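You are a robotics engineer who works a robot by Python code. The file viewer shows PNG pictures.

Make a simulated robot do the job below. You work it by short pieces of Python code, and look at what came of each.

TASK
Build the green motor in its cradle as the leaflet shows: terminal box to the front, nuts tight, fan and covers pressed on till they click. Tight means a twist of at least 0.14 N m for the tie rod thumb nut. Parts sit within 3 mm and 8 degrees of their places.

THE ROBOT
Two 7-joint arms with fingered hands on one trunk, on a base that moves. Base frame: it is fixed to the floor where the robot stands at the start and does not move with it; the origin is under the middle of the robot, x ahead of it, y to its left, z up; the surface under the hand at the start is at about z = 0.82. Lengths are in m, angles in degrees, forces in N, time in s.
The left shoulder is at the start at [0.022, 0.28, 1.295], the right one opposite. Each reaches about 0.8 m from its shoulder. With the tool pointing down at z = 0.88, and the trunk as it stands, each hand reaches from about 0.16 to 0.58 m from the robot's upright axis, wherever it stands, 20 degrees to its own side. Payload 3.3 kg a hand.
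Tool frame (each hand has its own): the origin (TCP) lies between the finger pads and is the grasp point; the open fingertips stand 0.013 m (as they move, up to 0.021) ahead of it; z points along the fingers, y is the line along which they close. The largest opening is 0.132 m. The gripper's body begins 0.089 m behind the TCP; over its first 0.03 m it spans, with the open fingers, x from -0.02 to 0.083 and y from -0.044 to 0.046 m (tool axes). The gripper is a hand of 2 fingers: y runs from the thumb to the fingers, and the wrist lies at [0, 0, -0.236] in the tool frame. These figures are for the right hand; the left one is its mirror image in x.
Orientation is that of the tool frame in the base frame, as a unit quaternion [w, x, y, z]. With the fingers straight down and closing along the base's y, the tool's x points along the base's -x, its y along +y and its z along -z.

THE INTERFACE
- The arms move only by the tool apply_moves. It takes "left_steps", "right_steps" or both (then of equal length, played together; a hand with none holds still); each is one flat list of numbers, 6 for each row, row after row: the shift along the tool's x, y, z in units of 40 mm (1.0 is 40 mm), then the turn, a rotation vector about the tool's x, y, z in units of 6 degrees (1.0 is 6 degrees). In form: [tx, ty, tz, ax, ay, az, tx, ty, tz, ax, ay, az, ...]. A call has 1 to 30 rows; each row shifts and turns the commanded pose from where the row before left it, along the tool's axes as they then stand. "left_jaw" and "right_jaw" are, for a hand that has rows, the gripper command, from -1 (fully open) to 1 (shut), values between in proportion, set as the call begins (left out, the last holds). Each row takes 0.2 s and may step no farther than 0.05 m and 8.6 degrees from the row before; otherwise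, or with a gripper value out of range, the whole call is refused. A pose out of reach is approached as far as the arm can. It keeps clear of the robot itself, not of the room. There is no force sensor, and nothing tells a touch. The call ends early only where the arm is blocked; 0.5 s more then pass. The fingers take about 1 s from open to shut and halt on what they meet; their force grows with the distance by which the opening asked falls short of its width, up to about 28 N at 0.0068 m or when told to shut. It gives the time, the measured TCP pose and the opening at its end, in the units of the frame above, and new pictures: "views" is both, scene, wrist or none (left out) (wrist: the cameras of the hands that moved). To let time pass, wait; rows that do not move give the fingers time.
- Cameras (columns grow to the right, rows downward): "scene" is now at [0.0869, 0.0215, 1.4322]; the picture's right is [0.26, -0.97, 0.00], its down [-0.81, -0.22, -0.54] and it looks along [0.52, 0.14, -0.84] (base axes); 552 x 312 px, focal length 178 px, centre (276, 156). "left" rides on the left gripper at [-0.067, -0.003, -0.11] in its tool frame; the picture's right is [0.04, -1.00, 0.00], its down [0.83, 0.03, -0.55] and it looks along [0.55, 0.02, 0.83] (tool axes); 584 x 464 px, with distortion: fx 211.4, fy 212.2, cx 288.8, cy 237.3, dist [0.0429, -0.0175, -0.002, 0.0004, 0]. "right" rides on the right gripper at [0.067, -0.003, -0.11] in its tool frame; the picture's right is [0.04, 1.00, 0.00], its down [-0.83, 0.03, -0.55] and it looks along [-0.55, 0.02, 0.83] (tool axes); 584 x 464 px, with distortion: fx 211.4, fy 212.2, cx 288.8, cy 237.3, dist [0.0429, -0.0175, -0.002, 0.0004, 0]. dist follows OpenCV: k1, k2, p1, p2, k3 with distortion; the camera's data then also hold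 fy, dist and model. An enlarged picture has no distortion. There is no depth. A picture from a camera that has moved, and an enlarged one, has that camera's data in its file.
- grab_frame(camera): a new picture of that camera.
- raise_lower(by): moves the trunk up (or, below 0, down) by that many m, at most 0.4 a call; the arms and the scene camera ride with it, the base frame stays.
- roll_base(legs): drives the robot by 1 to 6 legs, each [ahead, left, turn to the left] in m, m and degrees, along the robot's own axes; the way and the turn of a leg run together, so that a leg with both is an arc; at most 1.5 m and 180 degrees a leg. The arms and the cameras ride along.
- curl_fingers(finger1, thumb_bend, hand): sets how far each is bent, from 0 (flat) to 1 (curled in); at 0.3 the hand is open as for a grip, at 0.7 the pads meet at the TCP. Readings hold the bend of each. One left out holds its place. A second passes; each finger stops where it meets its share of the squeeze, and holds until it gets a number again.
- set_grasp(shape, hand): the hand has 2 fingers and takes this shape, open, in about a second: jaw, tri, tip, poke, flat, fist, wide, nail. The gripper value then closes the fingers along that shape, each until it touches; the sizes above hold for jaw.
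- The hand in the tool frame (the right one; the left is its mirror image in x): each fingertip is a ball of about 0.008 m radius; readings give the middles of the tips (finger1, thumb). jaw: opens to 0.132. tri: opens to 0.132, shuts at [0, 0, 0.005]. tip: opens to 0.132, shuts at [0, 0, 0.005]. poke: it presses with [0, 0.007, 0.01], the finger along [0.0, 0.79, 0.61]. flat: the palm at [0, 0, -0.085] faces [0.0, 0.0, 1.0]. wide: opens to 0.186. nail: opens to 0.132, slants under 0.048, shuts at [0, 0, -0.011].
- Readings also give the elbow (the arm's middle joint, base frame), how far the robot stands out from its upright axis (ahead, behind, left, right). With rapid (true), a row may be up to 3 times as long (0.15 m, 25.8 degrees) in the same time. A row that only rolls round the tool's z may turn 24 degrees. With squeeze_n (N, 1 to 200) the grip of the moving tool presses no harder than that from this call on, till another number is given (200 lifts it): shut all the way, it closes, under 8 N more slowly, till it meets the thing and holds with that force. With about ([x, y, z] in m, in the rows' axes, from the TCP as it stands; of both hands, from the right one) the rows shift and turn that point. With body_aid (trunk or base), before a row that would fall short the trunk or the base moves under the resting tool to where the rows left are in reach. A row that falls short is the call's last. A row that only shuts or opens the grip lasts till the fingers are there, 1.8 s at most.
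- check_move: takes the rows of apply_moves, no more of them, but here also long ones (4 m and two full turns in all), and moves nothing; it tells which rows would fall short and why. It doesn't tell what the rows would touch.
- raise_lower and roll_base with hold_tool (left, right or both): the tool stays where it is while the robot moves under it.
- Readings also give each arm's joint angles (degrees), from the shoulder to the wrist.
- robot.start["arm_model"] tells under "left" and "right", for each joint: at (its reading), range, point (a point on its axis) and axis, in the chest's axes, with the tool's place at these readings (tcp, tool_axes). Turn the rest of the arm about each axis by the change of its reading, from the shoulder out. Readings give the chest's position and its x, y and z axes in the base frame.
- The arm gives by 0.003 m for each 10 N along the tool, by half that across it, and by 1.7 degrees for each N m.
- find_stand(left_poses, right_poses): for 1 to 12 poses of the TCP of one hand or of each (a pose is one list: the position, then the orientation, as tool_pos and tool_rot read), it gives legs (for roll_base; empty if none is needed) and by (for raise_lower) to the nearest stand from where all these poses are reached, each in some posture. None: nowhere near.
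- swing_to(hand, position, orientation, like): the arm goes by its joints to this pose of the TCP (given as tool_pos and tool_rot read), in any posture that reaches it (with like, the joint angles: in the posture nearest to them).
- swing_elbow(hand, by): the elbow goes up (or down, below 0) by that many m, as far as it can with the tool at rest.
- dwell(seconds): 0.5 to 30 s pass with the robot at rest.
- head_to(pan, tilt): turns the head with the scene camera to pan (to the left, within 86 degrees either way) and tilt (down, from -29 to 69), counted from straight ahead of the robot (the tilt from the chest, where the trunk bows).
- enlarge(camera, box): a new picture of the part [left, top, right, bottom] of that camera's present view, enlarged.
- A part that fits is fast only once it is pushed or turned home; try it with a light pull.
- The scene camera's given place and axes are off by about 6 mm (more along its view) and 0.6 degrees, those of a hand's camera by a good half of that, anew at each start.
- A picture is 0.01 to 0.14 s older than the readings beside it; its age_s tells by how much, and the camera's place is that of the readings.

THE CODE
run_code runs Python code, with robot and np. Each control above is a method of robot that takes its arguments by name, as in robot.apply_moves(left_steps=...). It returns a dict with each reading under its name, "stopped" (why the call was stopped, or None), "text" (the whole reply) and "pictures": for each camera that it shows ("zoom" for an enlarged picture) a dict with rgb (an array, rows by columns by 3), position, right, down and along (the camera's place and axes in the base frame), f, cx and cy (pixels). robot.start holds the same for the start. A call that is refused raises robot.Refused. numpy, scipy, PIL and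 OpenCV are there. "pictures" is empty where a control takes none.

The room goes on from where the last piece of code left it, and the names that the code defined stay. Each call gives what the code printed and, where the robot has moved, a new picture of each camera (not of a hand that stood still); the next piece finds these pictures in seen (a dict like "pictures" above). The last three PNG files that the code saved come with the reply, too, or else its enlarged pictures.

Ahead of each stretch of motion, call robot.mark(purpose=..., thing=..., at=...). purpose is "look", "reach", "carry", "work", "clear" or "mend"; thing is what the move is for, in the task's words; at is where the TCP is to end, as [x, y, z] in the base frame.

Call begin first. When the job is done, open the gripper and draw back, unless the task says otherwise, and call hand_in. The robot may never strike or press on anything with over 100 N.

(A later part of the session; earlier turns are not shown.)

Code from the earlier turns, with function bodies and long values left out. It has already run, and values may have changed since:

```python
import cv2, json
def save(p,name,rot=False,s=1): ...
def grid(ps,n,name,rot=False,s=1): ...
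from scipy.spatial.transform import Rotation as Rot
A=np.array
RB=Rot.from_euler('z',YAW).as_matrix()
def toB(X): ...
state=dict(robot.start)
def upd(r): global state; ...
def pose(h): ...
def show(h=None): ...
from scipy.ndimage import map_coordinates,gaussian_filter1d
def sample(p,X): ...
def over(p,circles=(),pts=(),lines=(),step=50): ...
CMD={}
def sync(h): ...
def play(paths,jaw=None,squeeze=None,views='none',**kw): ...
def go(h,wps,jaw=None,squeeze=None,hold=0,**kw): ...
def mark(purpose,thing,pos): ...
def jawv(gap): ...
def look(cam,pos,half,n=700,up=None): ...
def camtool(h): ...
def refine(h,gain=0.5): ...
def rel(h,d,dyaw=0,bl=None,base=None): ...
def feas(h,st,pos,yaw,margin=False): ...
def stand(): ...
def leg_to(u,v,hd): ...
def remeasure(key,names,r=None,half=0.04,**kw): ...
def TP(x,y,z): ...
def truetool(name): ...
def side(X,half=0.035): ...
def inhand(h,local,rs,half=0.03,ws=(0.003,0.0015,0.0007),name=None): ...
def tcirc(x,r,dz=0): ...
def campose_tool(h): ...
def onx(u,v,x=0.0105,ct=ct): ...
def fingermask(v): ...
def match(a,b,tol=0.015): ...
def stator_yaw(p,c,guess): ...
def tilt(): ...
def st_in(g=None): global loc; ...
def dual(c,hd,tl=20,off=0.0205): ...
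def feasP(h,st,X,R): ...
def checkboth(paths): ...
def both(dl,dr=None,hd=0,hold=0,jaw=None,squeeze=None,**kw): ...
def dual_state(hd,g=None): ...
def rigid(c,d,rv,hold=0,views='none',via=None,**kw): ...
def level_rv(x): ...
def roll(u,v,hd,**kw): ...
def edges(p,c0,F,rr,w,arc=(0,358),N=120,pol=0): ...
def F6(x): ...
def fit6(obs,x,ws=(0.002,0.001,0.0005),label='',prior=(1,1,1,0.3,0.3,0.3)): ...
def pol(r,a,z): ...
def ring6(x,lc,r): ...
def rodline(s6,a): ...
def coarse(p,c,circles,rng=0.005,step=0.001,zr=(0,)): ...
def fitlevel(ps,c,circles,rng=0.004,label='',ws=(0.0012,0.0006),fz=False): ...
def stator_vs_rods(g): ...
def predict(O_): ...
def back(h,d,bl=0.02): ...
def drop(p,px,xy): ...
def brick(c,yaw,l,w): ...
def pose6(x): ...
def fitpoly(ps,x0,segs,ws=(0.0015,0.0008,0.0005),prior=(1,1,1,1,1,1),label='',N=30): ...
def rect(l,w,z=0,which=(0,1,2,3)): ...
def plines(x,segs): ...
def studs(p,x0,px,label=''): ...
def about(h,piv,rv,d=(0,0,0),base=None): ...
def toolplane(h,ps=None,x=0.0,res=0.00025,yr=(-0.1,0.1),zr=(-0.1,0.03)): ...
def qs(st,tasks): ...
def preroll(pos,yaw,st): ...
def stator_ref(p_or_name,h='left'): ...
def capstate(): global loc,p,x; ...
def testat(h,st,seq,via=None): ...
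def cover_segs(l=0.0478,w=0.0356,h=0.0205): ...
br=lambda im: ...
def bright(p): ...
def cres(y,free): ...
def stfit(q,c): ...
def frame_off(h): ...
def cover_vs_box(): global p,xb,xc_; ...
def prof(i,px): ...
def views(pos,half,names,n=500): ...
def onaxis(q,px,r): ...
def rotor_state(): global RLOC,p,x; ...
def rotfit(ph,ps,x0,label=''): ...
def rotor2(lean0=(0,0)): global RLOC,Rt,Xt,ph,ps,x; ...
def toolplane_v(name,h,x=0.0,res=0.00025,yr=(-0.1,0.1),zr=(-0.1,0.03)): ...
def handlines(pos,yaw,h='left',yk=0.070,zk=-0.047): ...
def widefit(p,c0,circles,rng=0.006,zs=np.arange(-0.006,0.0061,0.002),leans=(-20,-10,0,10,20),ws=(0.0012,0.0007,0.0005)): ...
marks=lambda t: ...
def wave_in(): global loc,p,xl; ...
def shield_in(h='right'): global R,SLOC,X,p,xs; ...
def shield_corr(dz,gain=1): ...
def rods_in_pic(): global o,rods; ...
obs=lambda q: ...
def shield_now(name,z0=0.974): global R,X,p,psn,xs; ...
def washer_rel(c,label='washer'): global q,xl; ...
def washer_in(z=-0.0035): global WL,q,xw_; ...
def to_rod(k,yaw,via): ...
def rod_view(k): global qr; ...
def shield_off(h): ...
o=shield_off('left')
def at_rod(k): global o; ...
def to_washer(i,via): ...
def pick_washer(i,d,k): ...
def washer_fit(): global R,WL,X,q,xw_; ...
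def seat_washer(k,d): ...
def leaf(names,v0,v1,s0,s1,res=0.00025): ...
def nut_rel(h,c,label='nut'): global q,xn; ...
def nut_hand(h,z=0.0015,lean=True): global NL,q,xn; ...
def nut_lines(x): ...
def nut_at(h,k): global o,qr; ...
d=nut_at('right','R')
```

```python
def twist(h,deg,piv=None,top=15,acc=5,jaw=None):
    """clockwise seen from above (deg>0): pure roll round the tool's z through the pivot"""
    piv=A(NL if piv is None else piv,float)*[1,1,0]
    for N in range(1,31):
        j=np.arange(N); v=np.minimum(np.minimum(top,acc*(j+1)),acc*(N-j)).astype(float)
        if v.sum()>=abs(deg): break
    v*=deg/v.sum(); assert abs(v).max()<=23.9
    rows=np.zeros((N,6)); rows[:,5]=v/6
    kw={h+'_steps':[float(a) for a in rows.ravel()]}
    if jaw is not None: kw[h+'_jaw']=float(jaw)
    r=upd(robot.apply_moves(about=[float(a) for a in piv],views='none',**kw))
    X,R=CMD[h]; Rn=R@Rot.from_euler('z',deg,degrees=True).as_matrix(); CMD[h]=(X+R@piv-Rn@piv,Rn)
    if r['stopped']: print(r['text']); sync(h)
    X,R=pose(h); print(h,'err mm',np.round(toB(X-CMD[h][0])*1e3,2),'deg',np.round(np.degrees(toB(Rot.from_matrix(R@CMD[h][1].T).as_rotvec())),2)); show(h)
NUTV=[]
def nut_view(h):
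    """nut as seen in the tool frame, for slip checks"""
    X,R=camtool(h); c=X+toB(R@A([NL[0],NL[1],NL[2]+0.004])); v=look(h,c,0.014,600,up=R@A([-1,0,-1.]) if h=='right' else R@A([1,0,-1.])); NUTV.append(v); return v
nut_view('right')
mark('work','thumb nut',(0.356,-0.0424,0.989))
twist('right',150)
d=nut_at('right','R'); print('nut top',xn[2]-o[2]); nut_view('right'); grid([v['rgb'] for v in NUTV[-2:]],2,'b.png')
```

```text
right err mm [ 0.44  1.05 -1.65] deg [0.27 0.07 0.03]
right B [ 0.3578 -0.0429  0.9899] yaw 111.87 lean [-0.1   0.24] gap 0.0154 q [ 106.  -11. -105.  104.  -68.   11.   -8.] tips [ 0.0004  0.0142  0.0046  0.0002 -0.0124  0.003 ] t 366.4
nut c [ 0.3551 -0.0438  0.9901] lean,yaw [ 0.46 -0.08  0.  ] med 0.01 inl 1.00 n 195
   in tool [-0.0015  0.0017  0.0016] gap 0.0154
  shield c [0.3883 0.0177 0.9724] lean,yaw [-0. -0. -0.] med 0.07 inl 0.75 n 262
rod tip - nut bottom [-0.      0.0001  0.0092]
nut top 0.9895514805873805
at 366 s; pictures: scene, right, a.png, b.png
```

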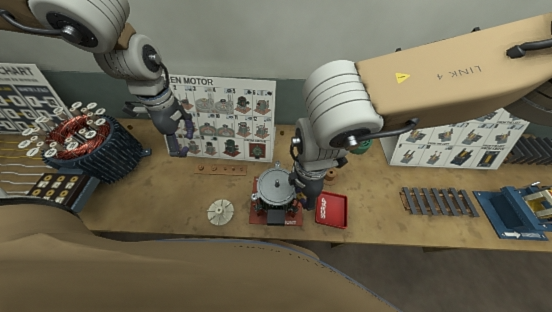

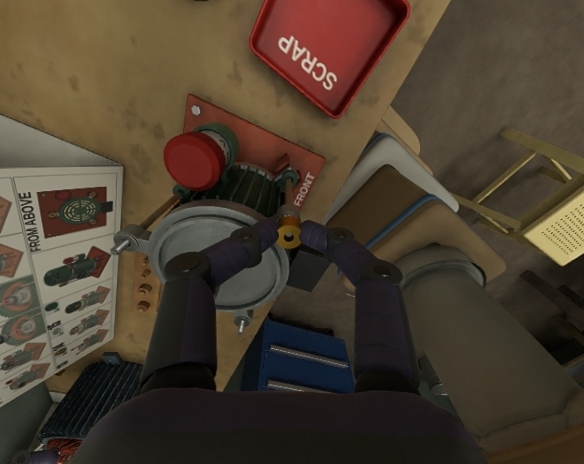

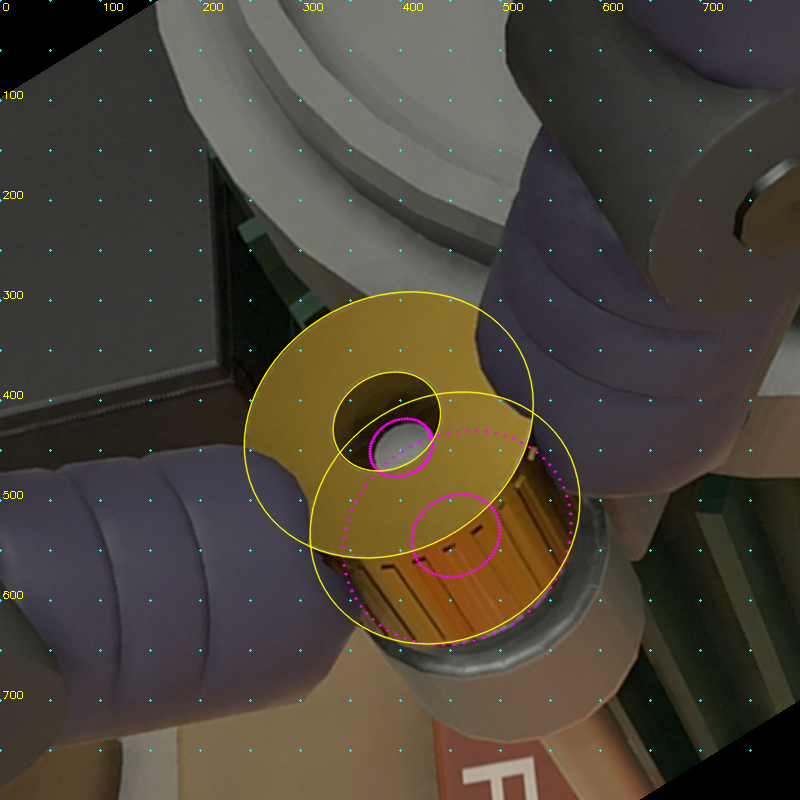

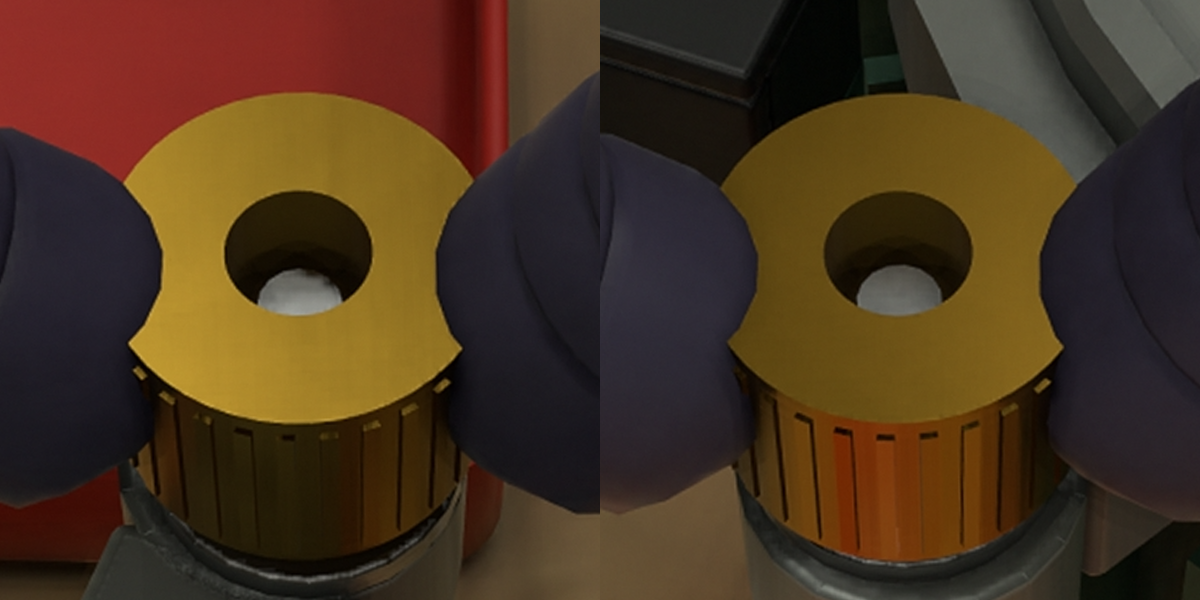

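```python
def tip_depth(v,x):
    """depth of the rod's flat tip below the nut's top, from its far edge seen in the bore"""
    o_=toB(v['position']); e=(x[:3]-o_)[:2]; e/=np.linalg.norm(e); a0=np.arctan2(e[1],e[0])
    zs=np.arange(-0.006,0.0015,0.00002); th=a0+np.radians(np.linspace(-25,25,11))
    P=np.stack([np.stack([x[0]+0.002*np.cos(th),x[1]+0.002*np.sin(th),0*th+x[2]+z_],1) for z_ in zs])
    col,ok=sample(v,P@RB.T); b=np.sqrt(col).sum(2).mean(1); g=-gaussian_filter1d(b,8,order=1)
    g[zs<-0.0055]=0; g[zs>0.001]=0
    return -zs[np.argmax(g)]
print('depth now',tip_depth(NUTV[-1],xn))
twist('right',172)
d=nut_at('right','R'); print('nut top',xn[2]-o[2]); nut_view('right'); print('depth',tip_depth(NUTV[-1],xn)); grid([v['rgb'] for v in NUTV[-2:]],2,'b.png')
```

```text
depth now 0.004019999999999995
right err mm [-0.14 -0.07  0.55] deg [0.08 0.23 0.23]
right B [ 0.3529 -0.0428  0.9921] yaw -59.93 lean [-0.25  0.05] gap 0.0156 q [ 104.  -11. -102.  104.  -72.    9.  163.] tips [-0.0001  0.0136  0.0024  0.0004 -0.0124  0.0039] t 369.5
nut c [ 0.3553 -0.0429  0.9884] lean,yaw [-0.06 -0.1  -0.  ] med 0.01 inl 1.00 n 193
   in tool [-0.0012  0.0014  0.0015] gap 0.0156
  shield c [0.3887 0.0186 0.9708] lean,yaw [0. 0. 0.] med 0.05 inl 0.97 n 230
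rod tip - nut bottom [0.0001 0.0001 0.0093]
nut top 0.9894955872010015
depth 0.0035799999999999938
at 370 s; pictures: scene, right, a.png, b.png
```

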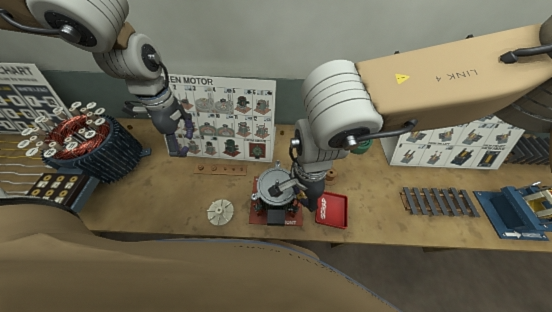

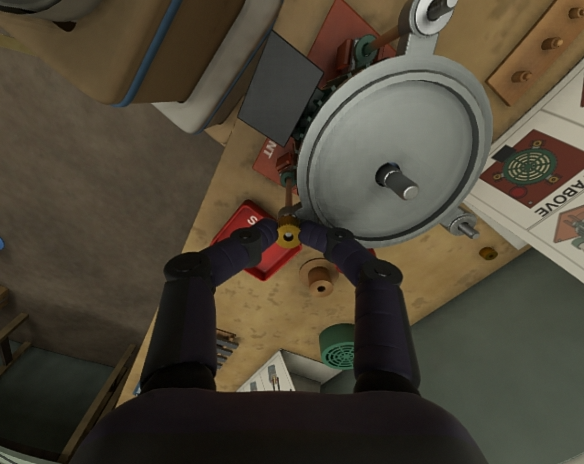

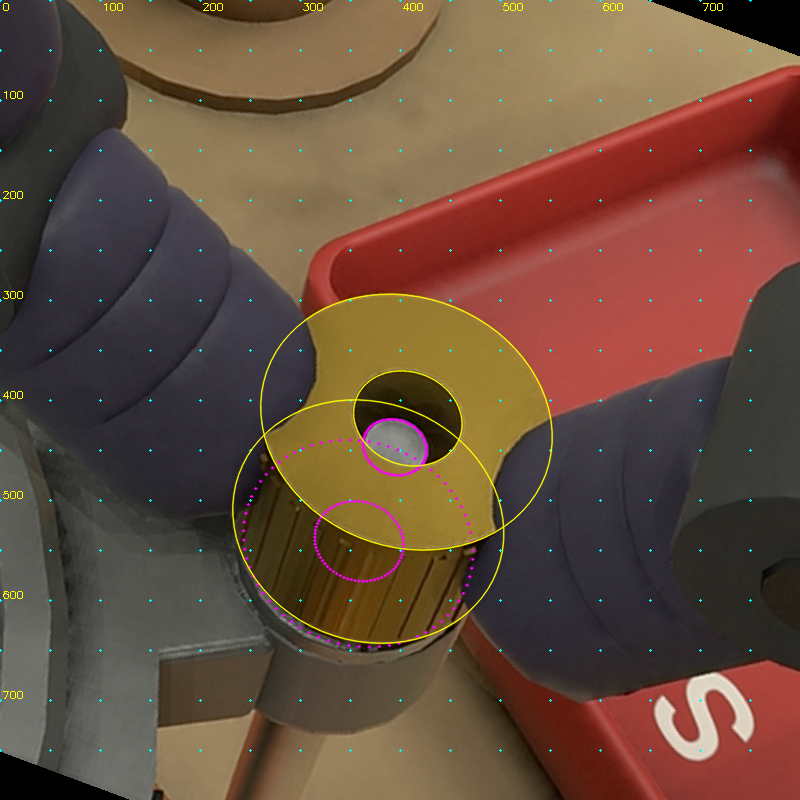

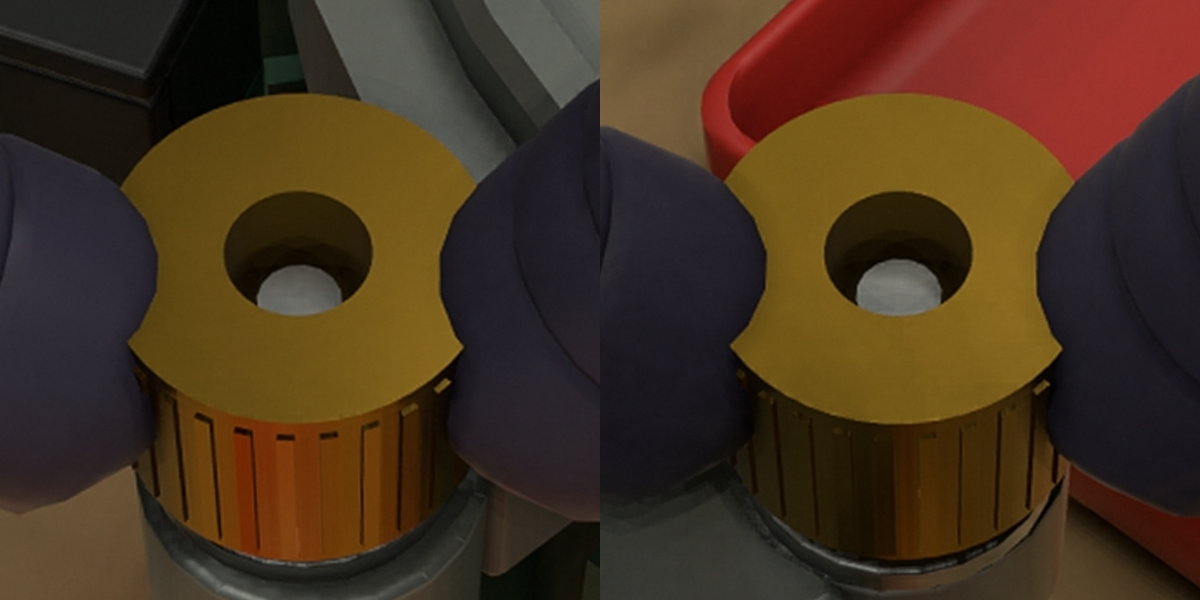

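```python
qa=look('left',(0.356,-0.0424,0.98),0.016,600); qb=look('scene',(0.356,-0.0424,0.98),0.016,600); qc=look('right',(0.3553,-0.0429,0.976),0.012,600)
grid([over(qa),over(qb),over(qc,[np.r_[xn[:2],xn[2]-0.0128,0.009],np.r_[xn[:2],xn[2]-0.016,0.00775]])],3,'a.png')
print(robot.start['arm_model']['right'].keys() if isinstance(robot.start['arm_model']['right'],dict) else type(robot.start['arm_model']['right']))
print([j['range'] for j in robot.start['arm_model']['right']['joints']] if 'joints' in robot.start['arm_model']['right'] else '')
```

```text
dict_keys(['at', 'range', 'point', 'axis', 'slides', 'tcp', 'tool_axes'])
at 370 s; pictures: a.png
```

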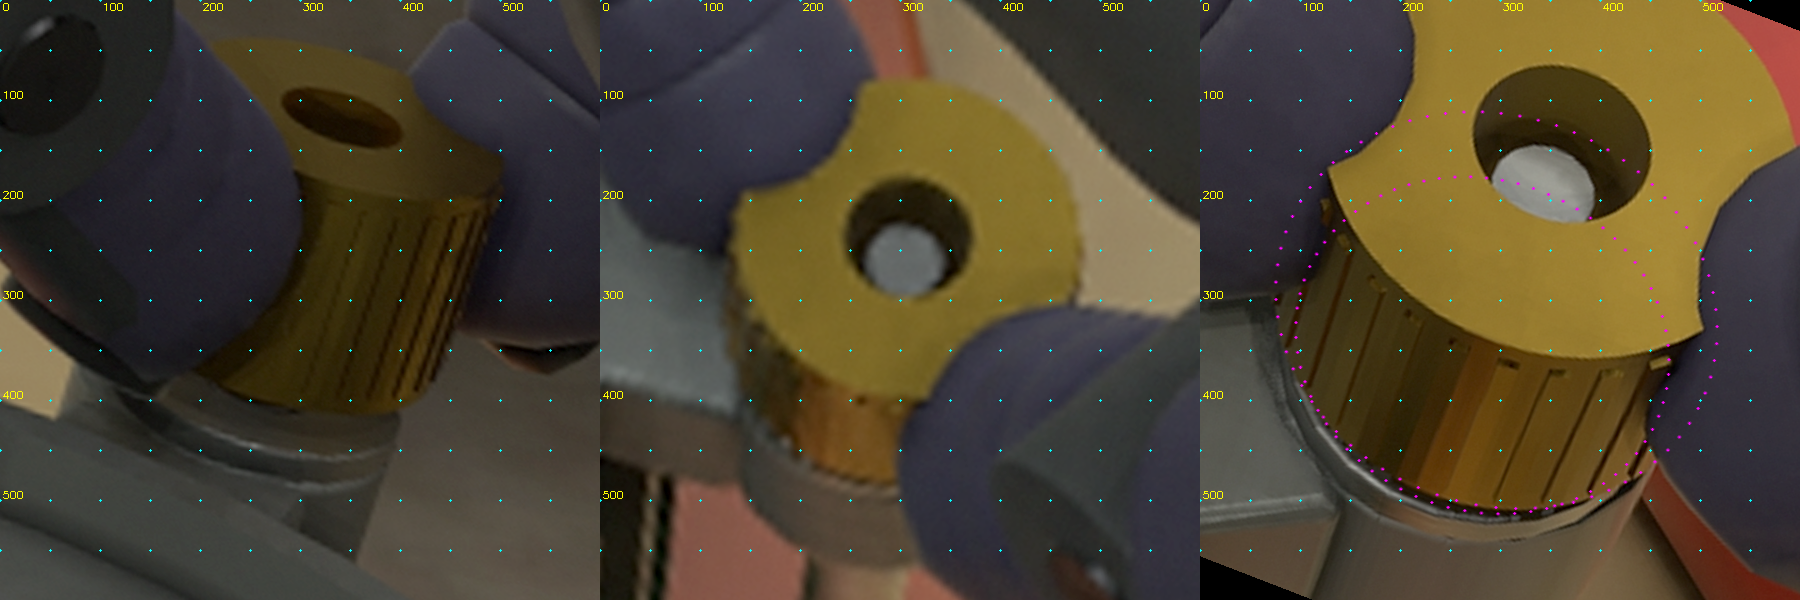

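```python
print(robot.start['arm_model']['right']['range'][6],robot.start['arm_model']['left']['range'][6])
P1=A([0,0.0006,0])
def run_rows(h,rows,piv,jaw=None):
    """rows: (shift m in tool axes, roll deg) about the tool point piv"""
    flat=[]; X,R=CMD[h]; P=X+R@piv
    for s,a in rows:
        flat+=[float(b) for b in np.r_[A(s,float)/0.04,0,0,a/6]]; P=P+R@A(s,float); R=R@Rot.from_euler('z',a,degrees=True).as_matrix()
    kw={h+'_steps':flat}
    if jaw is not None: kw[h+'_jaw']=float(jaw)
    r=upd(robot.apply_moves(about=[float(a) for a in piv],views='none',**kw)); CMD[h]=(P-R@piv,R)
    if r['stopped']: print(r['text']); sync(h)
    X,R=pose(h); print(h,'err mm',np.round(toB(X-CMD[h][0])*1e3,2),'deg',np.round(np.degrees(toB(Rot.from_matrix(R@CMD[h][1].T).as_rotvec())),2)); show(h); return r
def speeds(deg,top,acc):
    for N in range(1,31):
        j=np.arange(N); v=np.minimum(np.minimum(top,acc*(j+1)),acc*(N-j)).astype(float)
        if v.sum()>=abs(deg)-1e-6: return v*deg/v.sum()
Z3=np.zeros(3)
def rewind(h,deg,dz=0.0,gap=0.026):
    """let go, wind the wrist back 6 mm higher and come down again, dz lower than before"""
    s=(NL-P1)*[1,1,0]; mid=speeds(deg-12,23.5,12)
    rows=[(Z3,0),(s+[0,0,-0.006],-6)]+[(Z3,-a) for a in mid]+[(A([0,0,0.006+dz]),-6)]
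    return run_rows(h,rows,P1,jaw=jawv(gap))
def nut_check(h,k):
    d=nut_at(h,k); v=nut_view(h); dep=tip_depth(v,xn); print('nut top %.4f tip depth %.2f'%(xn[2]-o[2],dep*1e3)); return dep
rewind('right',328); nut_check('right','R'); grid([v['rgb'] for v in NUTV[-2:]],2,'b.png')
```

```text
[-172.0, 172.0] [-172.0, 172.0]
right err mm [ 0.36  0.2  -0.85] deg [-0.01  0.23  0.24]
right B [ 0.3546 -0.0428  0.9907] yaw -91.92 lean [-0.25 -0.04] gap 0.0258 q [ 116.  -14. -114.  107.  -53.   16. -160.] tips [ 0.0002  0.0215  0.0044 -0.0007 -0.0209  0.0042] t 374.2
nut c [ 0.3559 -0.042   0.989 ] lean,yaw [ 0.07  0.28 -0.  ] med 0.01 inl 1.00 n 240
   in tool [0.0001 0.0012 0.0017] gap 0.0258
  shield c [0.3892 0.0196 0.9716] lean,yaw [ 0.  0. -0.] med 0.03 inl 0.97 n 297
rod tip - nut bottom [-0.      0.0003  0.0095]
nut top 0.9893 tip depth 3.56
at 374 s; pictures: scene, right, a.png, b.png
```

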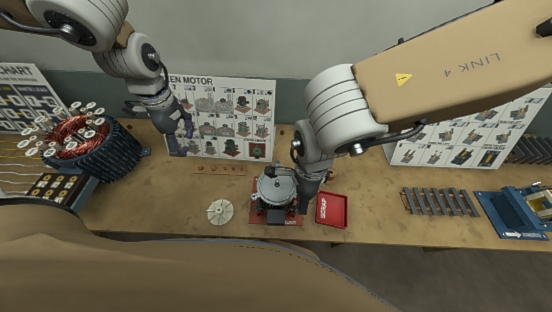

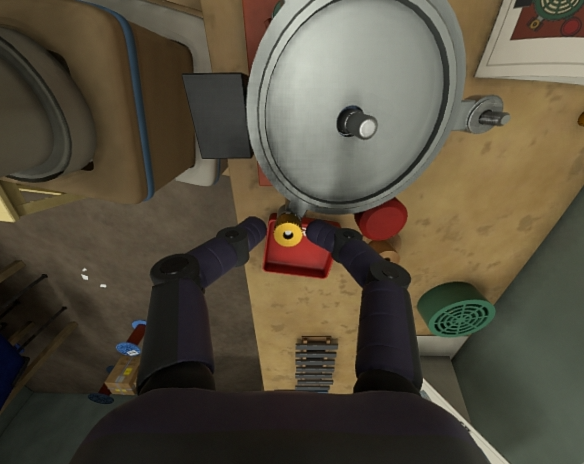

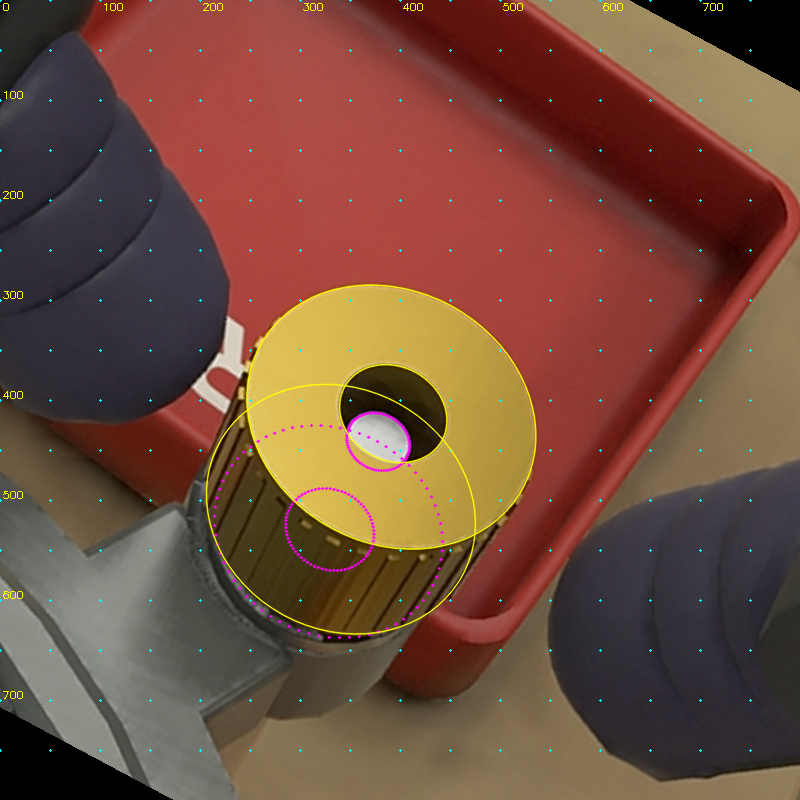

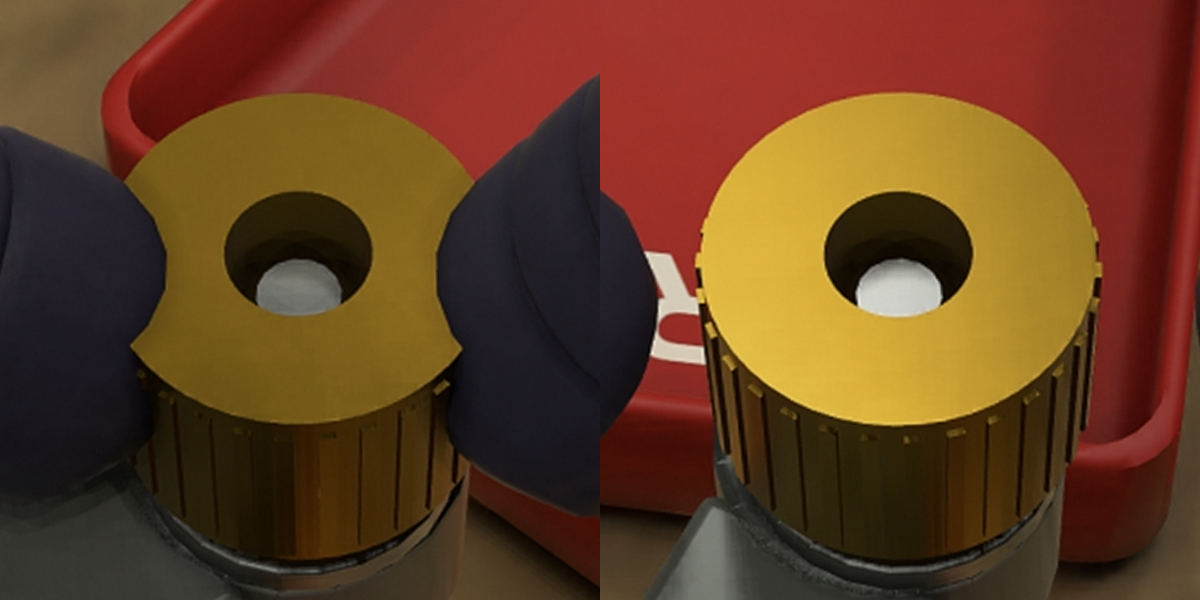

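```python
def stroke(h,deg,top=20):
    piv=NL*[1,1,0]
    return run_rows(h,[(Z3,0)]+[(Z3,a) for a in speeds(deg,top,7)],piv,jaw=1)
stroke('right',325); dep1=nut_check('right','R'); print(state['right_fingertips'])
if 0.0022<dep1<0.0030 and state['right_finger_gap']<0.019:
    rewind('right',325,dz=0.0005); dep=nut_check('right','R')
    if abs(NL[0])<0.002 and abs(NL[1])<0.003 and 0<NL[2]<0.0035:
        stroke('right',325); dep=nut_check('right','R')
grid([v['rgb'] for v in NUTV[-3:]],3,'b.png')
```

```text
right err mm [ 0.2  -0.31 -3.45] deg [ 0.1   0.07 -0.05]
right B [ 0.3547 -0.044   0.9881] yaw -57.21 lean [-0.09  0.07] gap 0.0141 q [ 104.  -11. -103.  104.  -72.    9.  160.] tips [-0.0005  0.0135  0.0039  0.0006 -0.0119  0.0027] t 379.5
nut c [ 0.3562 -0.0425  0.9882] lean,yaw [ 0.05 -0.08  0.  ] med 0.01 inl 1.00 n 188
   in tool [0.0004 0.0013 0.0008] gap 0.0141
  shield c [0.3896 0.0189 0.9711] lean,yaw [0. 0. 0.] med 0.05 inl 0.97 n 221
rod tip - nut bottom [0.     0.     0.0099]
nut top 0.9889 tip depth 2.70
[[-0.0005, 0.0135, 0.0039], [0.0006, -0.0119, 0.0027]]
right err mm [ 0.86 -0.14 -1.75] deg [0.28 0.02 0.33]
right B [ 0.3557 -0.0428  0.9893] yaw -91.83 lean [-0.04  0.25] gap 0.0257 q [ 116.  -14. -115.  107.  -53.   15. -160.] tips [-0.0004  0.0214  0.0046  0.0003 -0.0213  0.0052] t 384.2
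nut c [ 0.3555 -0.0428  0.9867] lean,yaw [-0.05  0.12 -0.  ] med 0.01 inl 1.00 n 240
   in tool [-0.0001  0.0001  0.0017] gap 0.0257
  shield c [0.3889 0.0187 0.9702] lean,yaw [-0.  0.  0.] med 0.04 inl 0.98 n 292
rod tip - nut bottom [0.0001 0.0002 0.0104]
nut top 0.9884 tip depth 2.66
right err mm [ 0.85  0.03 -3.65] deg [ 0.51  0.05 -0.2 ]
right B [ 0.3556 -0.0427  0.9874] yaw -57.35 lean [-0.08  0.48] gap 0.011 q [ 104.  -11. -103.  104.  -72.    9.  160.] tips [-0.0003  0.0108  0.0043  0.0004 -0.0113  0.0029] t 389.3
nut c [ 0.3554 -0.042   0.987 ] lean,yaw [ 0.07 -0.08  0.  ] med 0.01 inl 1.00 n 189
   in tool [-0.0003  0.0006  0.0005] gap 0.011
  shield c [0.3889 0.0194 0.9709] lean,yaw [0. 0. 0.] med 0.04 inl 0.99 n 222
rod tip - nut bottom [0.0001 0.     0.0108]
nut top 0.9880 tip depth 1.88
at 389 s; pictures: scene, right, a.png, b.png
```

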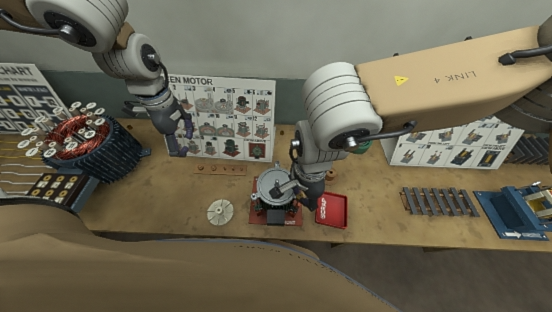

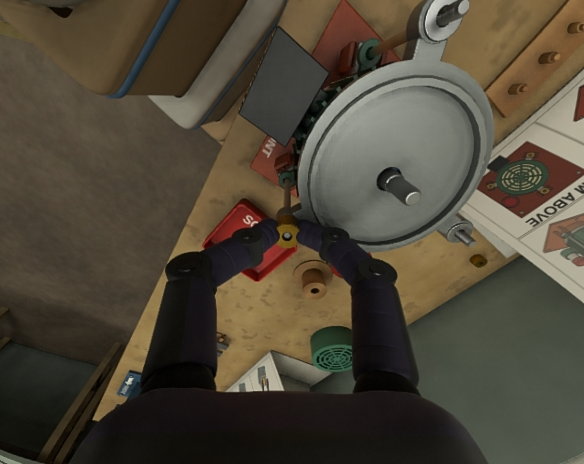

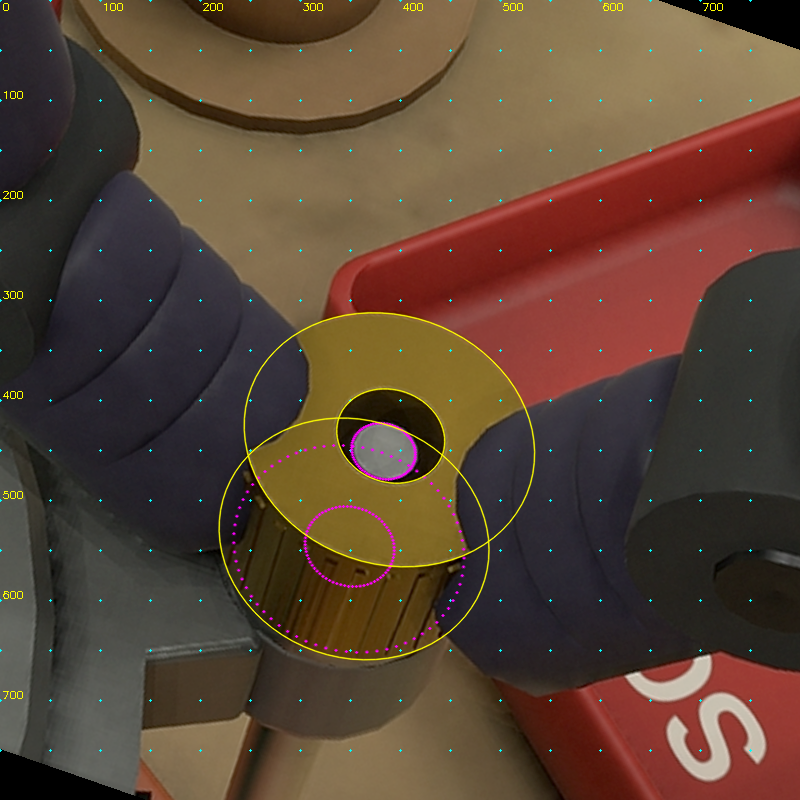

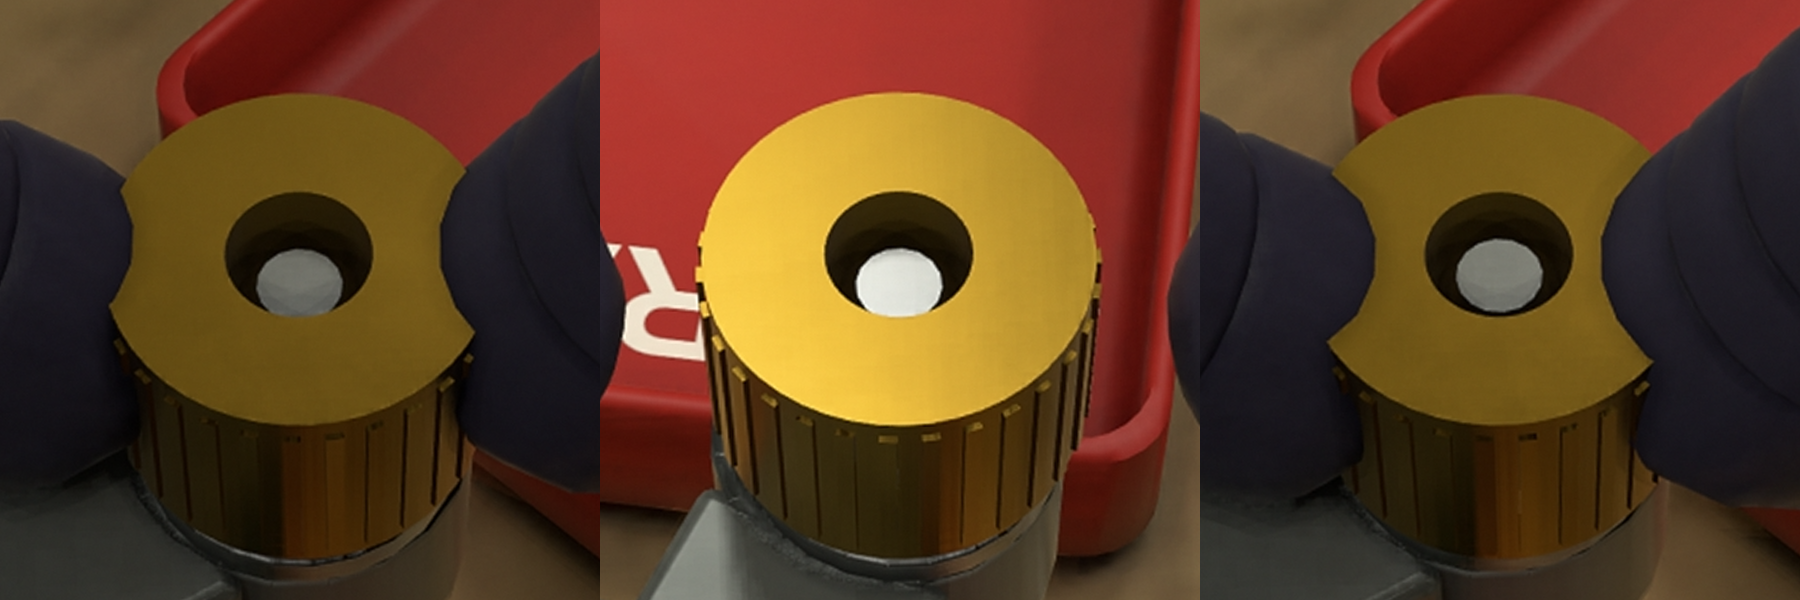

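```python
rewind('right',328,dz=0.0003); dep=nut_check('right','R')
if abs(NL[0])<0.002 and abs(NL[1])<0.003 and 0<NL[2]<0.0035:
    stroke('right',328); dep=nut_check('right','R'); print(state['right_fingertips'])
grid([v['rgb'] for v in NUTV[-2:]]+[look('left',(0.356,-0.0424,0.98),0.016,600)['rgb']],3,'b.png')
```

```text
right err mm [ 0.87  0.29 -1.45] deg [0.3  0.19 0.36]
right B [ 0.3557 -0.0424  0.9893] yaw -88.80 lean [-0.21  0.27] gap 0.0253 q [ 116.  -14. -115.  107.  -52.   16. -163.] tips [ 0.      0.0214  0.0046  0.0003 -0.0211  0.0052] t 393.9
nut c [ 0.3561 -0.0425  0.9879] lean,yaw [0.05 0.06 0.  ] med 0.01 inl 1.00 n 236
   in tool [-0.0006  0.0006  0.002 ] gap 0.0253
  shield c [0.3896 0.0191 0.9721] lean,yaw [-0.  0.  0.] med 0.05 inl 0.98 n 294
rod tip - nut bottom [0.0001 0.0003 0.0111]
nut top 0.9877 tip depth 1.74
right err mm [ 0.47  0.67 -1.95] deg [0.01 0.14 0.53]
right B [ 0.355  -0.0424  0.9888] yaw -56.63 lean [-0.16 -0.03] gap 0.0148 q [ 104.  -11. -103.  104.  -71.    9.  159.] tips [-0.0002  0.0141  0.0039 -0.0001 -0.0127  0.0032] t 399.1
nut c [ 0.3561 -0.0435  0.9869] lean,yaw [ 0.29 -0.08  0.  ] med 0.00 inl 1.00 n 203
   in tool [-0.0004  0.0008  0.0013] gap 0.0148
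  shield c [0.3894 0.0181 0.9714] lean,yaw [ 0. -0.  0.] med 0.05 inl 0.96 n 231
rod tip - nut bottom [0.     0.0002 0.0115]
nut top 0.9873 tip depth 0.96
[[-0.0002, 0.0141, 0.0039], [-0.0001, -0.0127, 0.0032]]
at 399 s; pictures: scene, right, a.png, b.png
```

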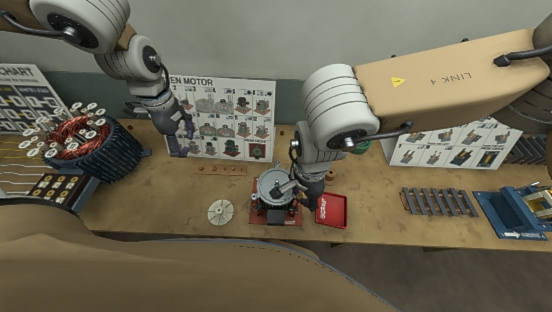

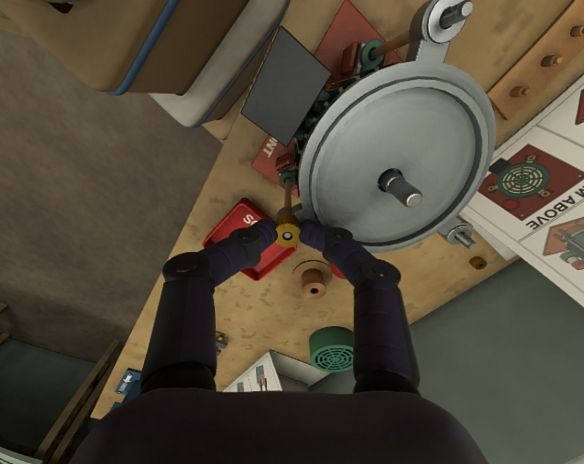

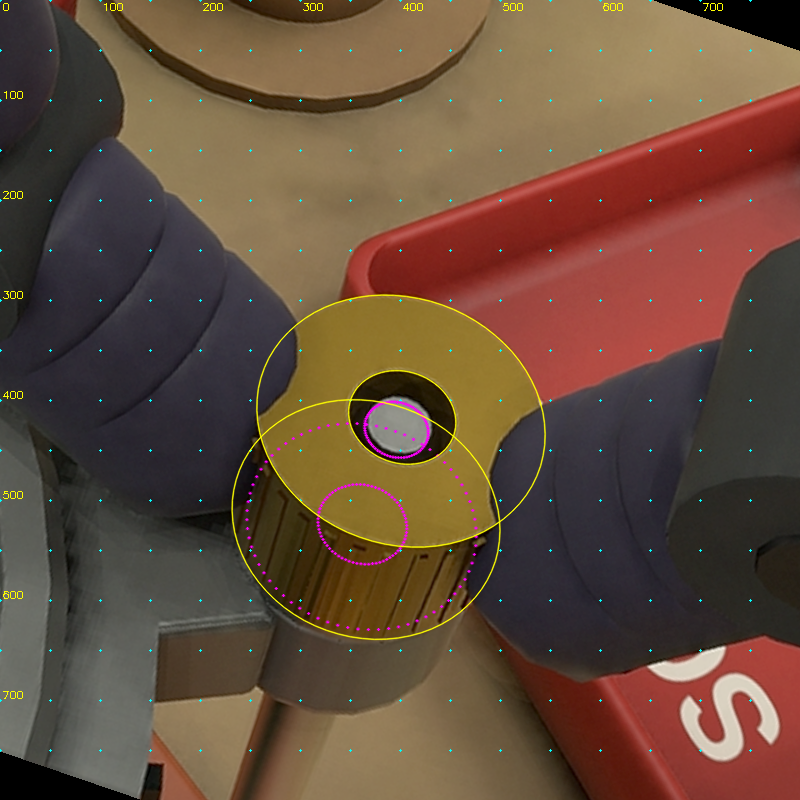

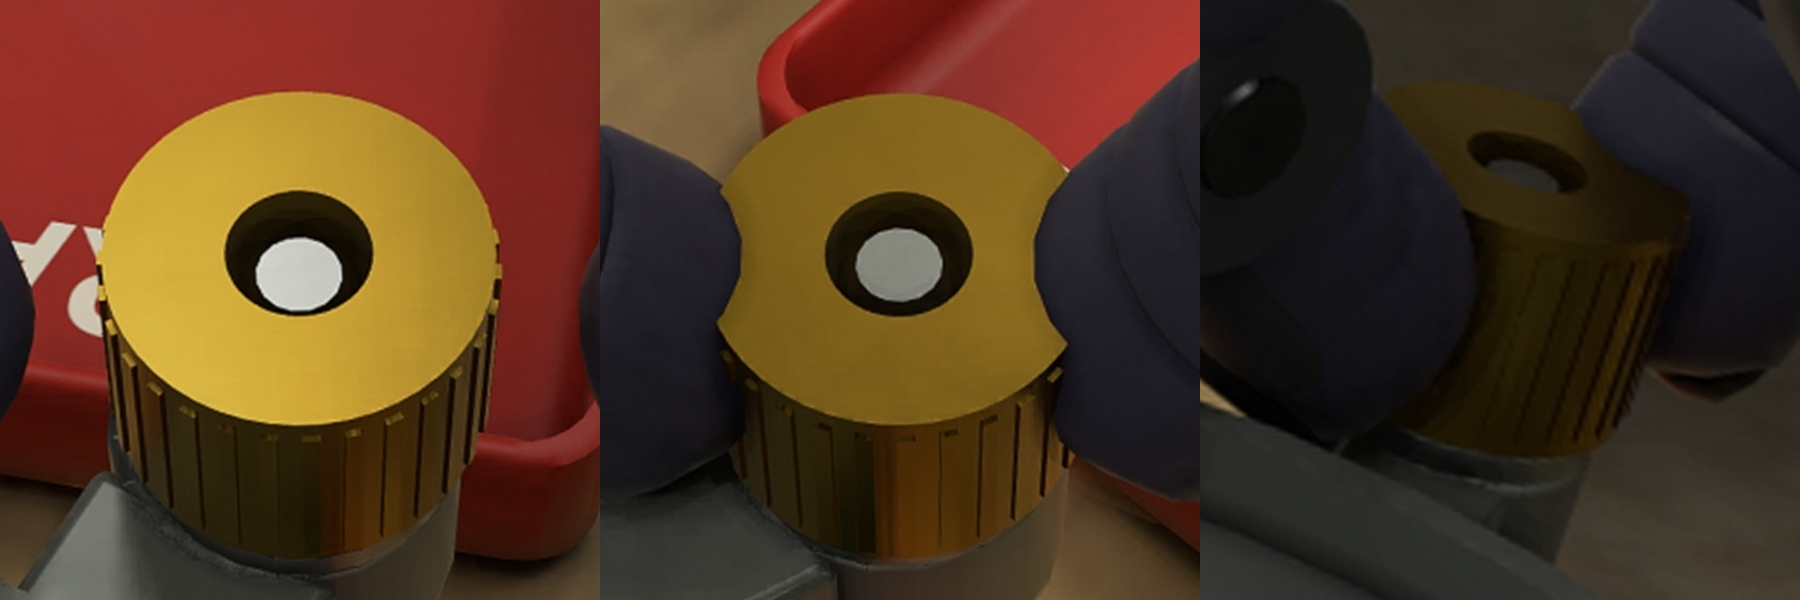

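```python
def knurl(v,x,R,span=42):
    """edge strength on the nut's side against the angle in the tool frame"""
    o_=toB(v['position']); e=(o_-x[:3])[:2]; a0=np.degrees(np.arctan2(e[1],e[0])); an=np.arange(-span,span,0.25); th=np.radians(a0+an)
    zs=np.linspace(-0.0025,-0.0105,30)
    P=np.stack([np.stack([x[0]+0.0091*np.cos(th),x[1]+0.0091*np.sin(th),0*th+x[2]+z_],1) for z_ in zs])
    col,ok=sample(v,P@RB.T); b=np.log(col.sum(2).mean(0)+10); g=np.maximum(gaussian_filter1d(b,2.0,order=2),0)
    return a0+an,g/g.max()
X,R=camtool('right'); an,g=knurl(NUTV[-1],xn,R)
ns=np.arange(18,40); print([(int(n),round(abs((g*np.exp(1j*n*np.radians(an))).sum()),1)) for n in ns])
th=np.radians(an); zs=np.arange(0.001,-0.014,-0.00004)
P=np.stack([np.stack([xn[0]+0.0091*np.cos(th),xn[1]+0.0091*np.sin(th),0*th+xn[2]+z_],1) for z_ in zs]); col,ok=sample(NUTV[-1],P@RB.T)
im=np.clip(col*2.2,0,255).astype(np.uint8).copy()
for i,a in enumerate(g): cv2.circle(im,(i,int(370-a*60)),1,(255,255,255),-1)
save(cv2.resize(im,None,fx=2,fy=2),'a.png')
```

```text
[(18, np.float64(1.8)), (19, np.float64(1.3)), (20, np.float64(3.0)), (21, np.float64(3.8)), (22, np.float64(3.2)), (23, np.float64(2.2)), (24, np.float64(3.8)), (25, np.float64(6.4)), (26, np.float64(8.1)), (27, np.float64(8.1)), (28, np.float64(6.4)), (29, np.float64(3.9)), (30, np.float64(4.1)), (31, np.float64(6.8)), (32, np.float64(8.5)), (33, np.float64(8.4)), (34, np.float64(6.4)), (35, np.float64(3.4)), (36, np.float64(2.1)), (37, np.float64(3.9)), (38, np.float64(4.8)), (39, np.float64(4.1))]
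at 399 s; pictures: a.png
```

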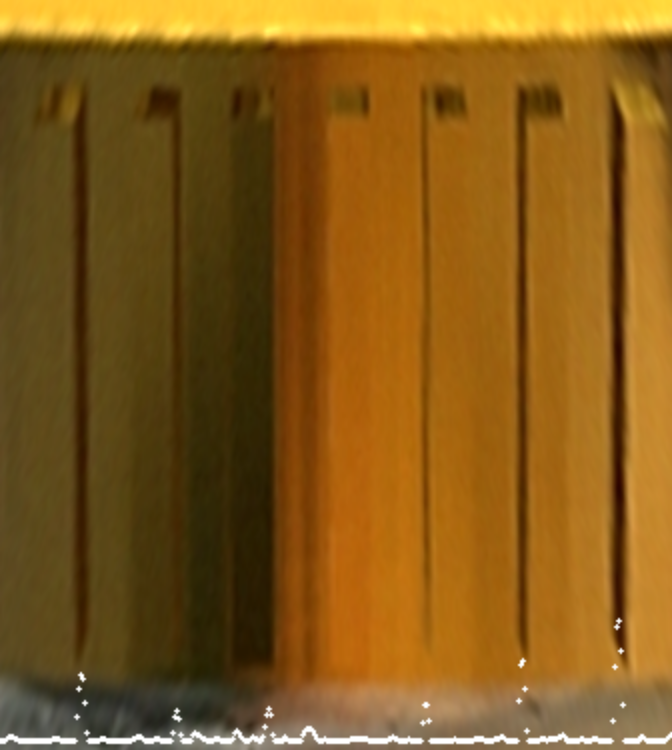

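```python
def rib(v=None,x=None):
    v=v or NUTV[-1]; x=xn if x is None else x
    an,g=knurl(v,x,None); a0=an.mean(); a=an-a0; w=np.exp(1j*30*np.radians(a))*g**2
    zl=w[a<-10].sum()*np.exp(-1j*30*np.radians(2.7)); zr=w[a>10].sum()*np.exp(1j*30*np.radians(2.7))
    ph=np.degrees(np.angle(zl/abs(zl)+zr/abs(zr)))/30
    print('ribs: in tool %.1f  on bench %.1f (mod 12)  l/r %.1f %.1f'%(ph%12,(ph+a0)%12,np.degrees(np.angle(zl))/30%12,np.degrees(np.angle(zr))/30%12)); return ph%12
rib()
rewind('right',300,dz=0.0012); dep=nut_check('right','R'); rib()
if abs(NL[0])<0.002 and abs(NL[1])<0.003 and 0<NL[2]<0.003:
    stroke('right',138,top=15); dep=nut_check('right','R'); rib(); print(state['right_fingertips'])
grid([v['rgb'] for v in NUTV[-2:]]+[look('left',(0.356,-0.0424,0.98),0.016,600)['rgb']],3,'b.png')
```

```text
ribs: in tool 1.7  on bench 6.3 (mod 12)  l/r 1.5 2.0
right err mm [ 0.25  0.73 -0.35] deg [0.09 0.13 0.4 ]
right B [ 0.3552 -0.0419  0.9892] yaw -116.76 lean [-0.15  0.06] gap 0.0244 q [ 116.  -15. -115.  107.  -53.   15. -135.] tips [ 0.      0.0215  0.0052  0.0001 -0.0217  0.0057] t 403.6
nut c [ 0.3556 -0.043   0.9881] lean,yaw [-0.21 -0.18  0.  ] med 0.01 inl 1.00 n 234
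   in tool [-0.0002  0.0008  0.0019] gap 0.0244
  shield c [0.3888 0.0184 0.9732] lean,yaw [0. 0. 0.] med 0.05 inl 1.00 n 306
rod tip - nut bottom [-0.0001  0.      0.012 ]
nut top 0.9868 tip depth 0.96
ribs: in tool 1.9  on bench 6.2 (mod 12)  l/r 1.6 2.2
right err mm [-0.58 -0.49 -0.65] deg [0.27 0.06 0.26]
right B [ 0.3557 -0.0436  0.9889] yaw 105.10 lean [-0.08  0.24] gap 0.0112 q [ 106.  -11. -104.  104.  -70.   10.   -2.] tips [-0.0004  0.01    0.0042 -0.0004 -0.0104  0.0033] t 407.2
nut c [ 0.3551 -0.0418  0.9852] lean,yaw [0.08 0.04 0.  ] med 0.00 inl 1.00 n 135
   in tool [-0.0008  0.0004  0.003 ] gap 0.0112
  shield c [0.3888 0.0192 0.9707] lean,yaw [-0.01  0.    0.  ] med 0.05 inl 0.83 n 208
rod tip - nut bottom [ 0.0004 -0.0004  0.0125]
nut top 0.9863 tip depth 0.50
ribs: in tool 2.7  on bench 0.9 (mod 12)  l/r 2.3 3.0
[[-0.0004, 0.01, 0.0042], [-0.0004, -0.0104, 0.0033]]
at 407 s; pictures: scene, right, a.png, b.png
```

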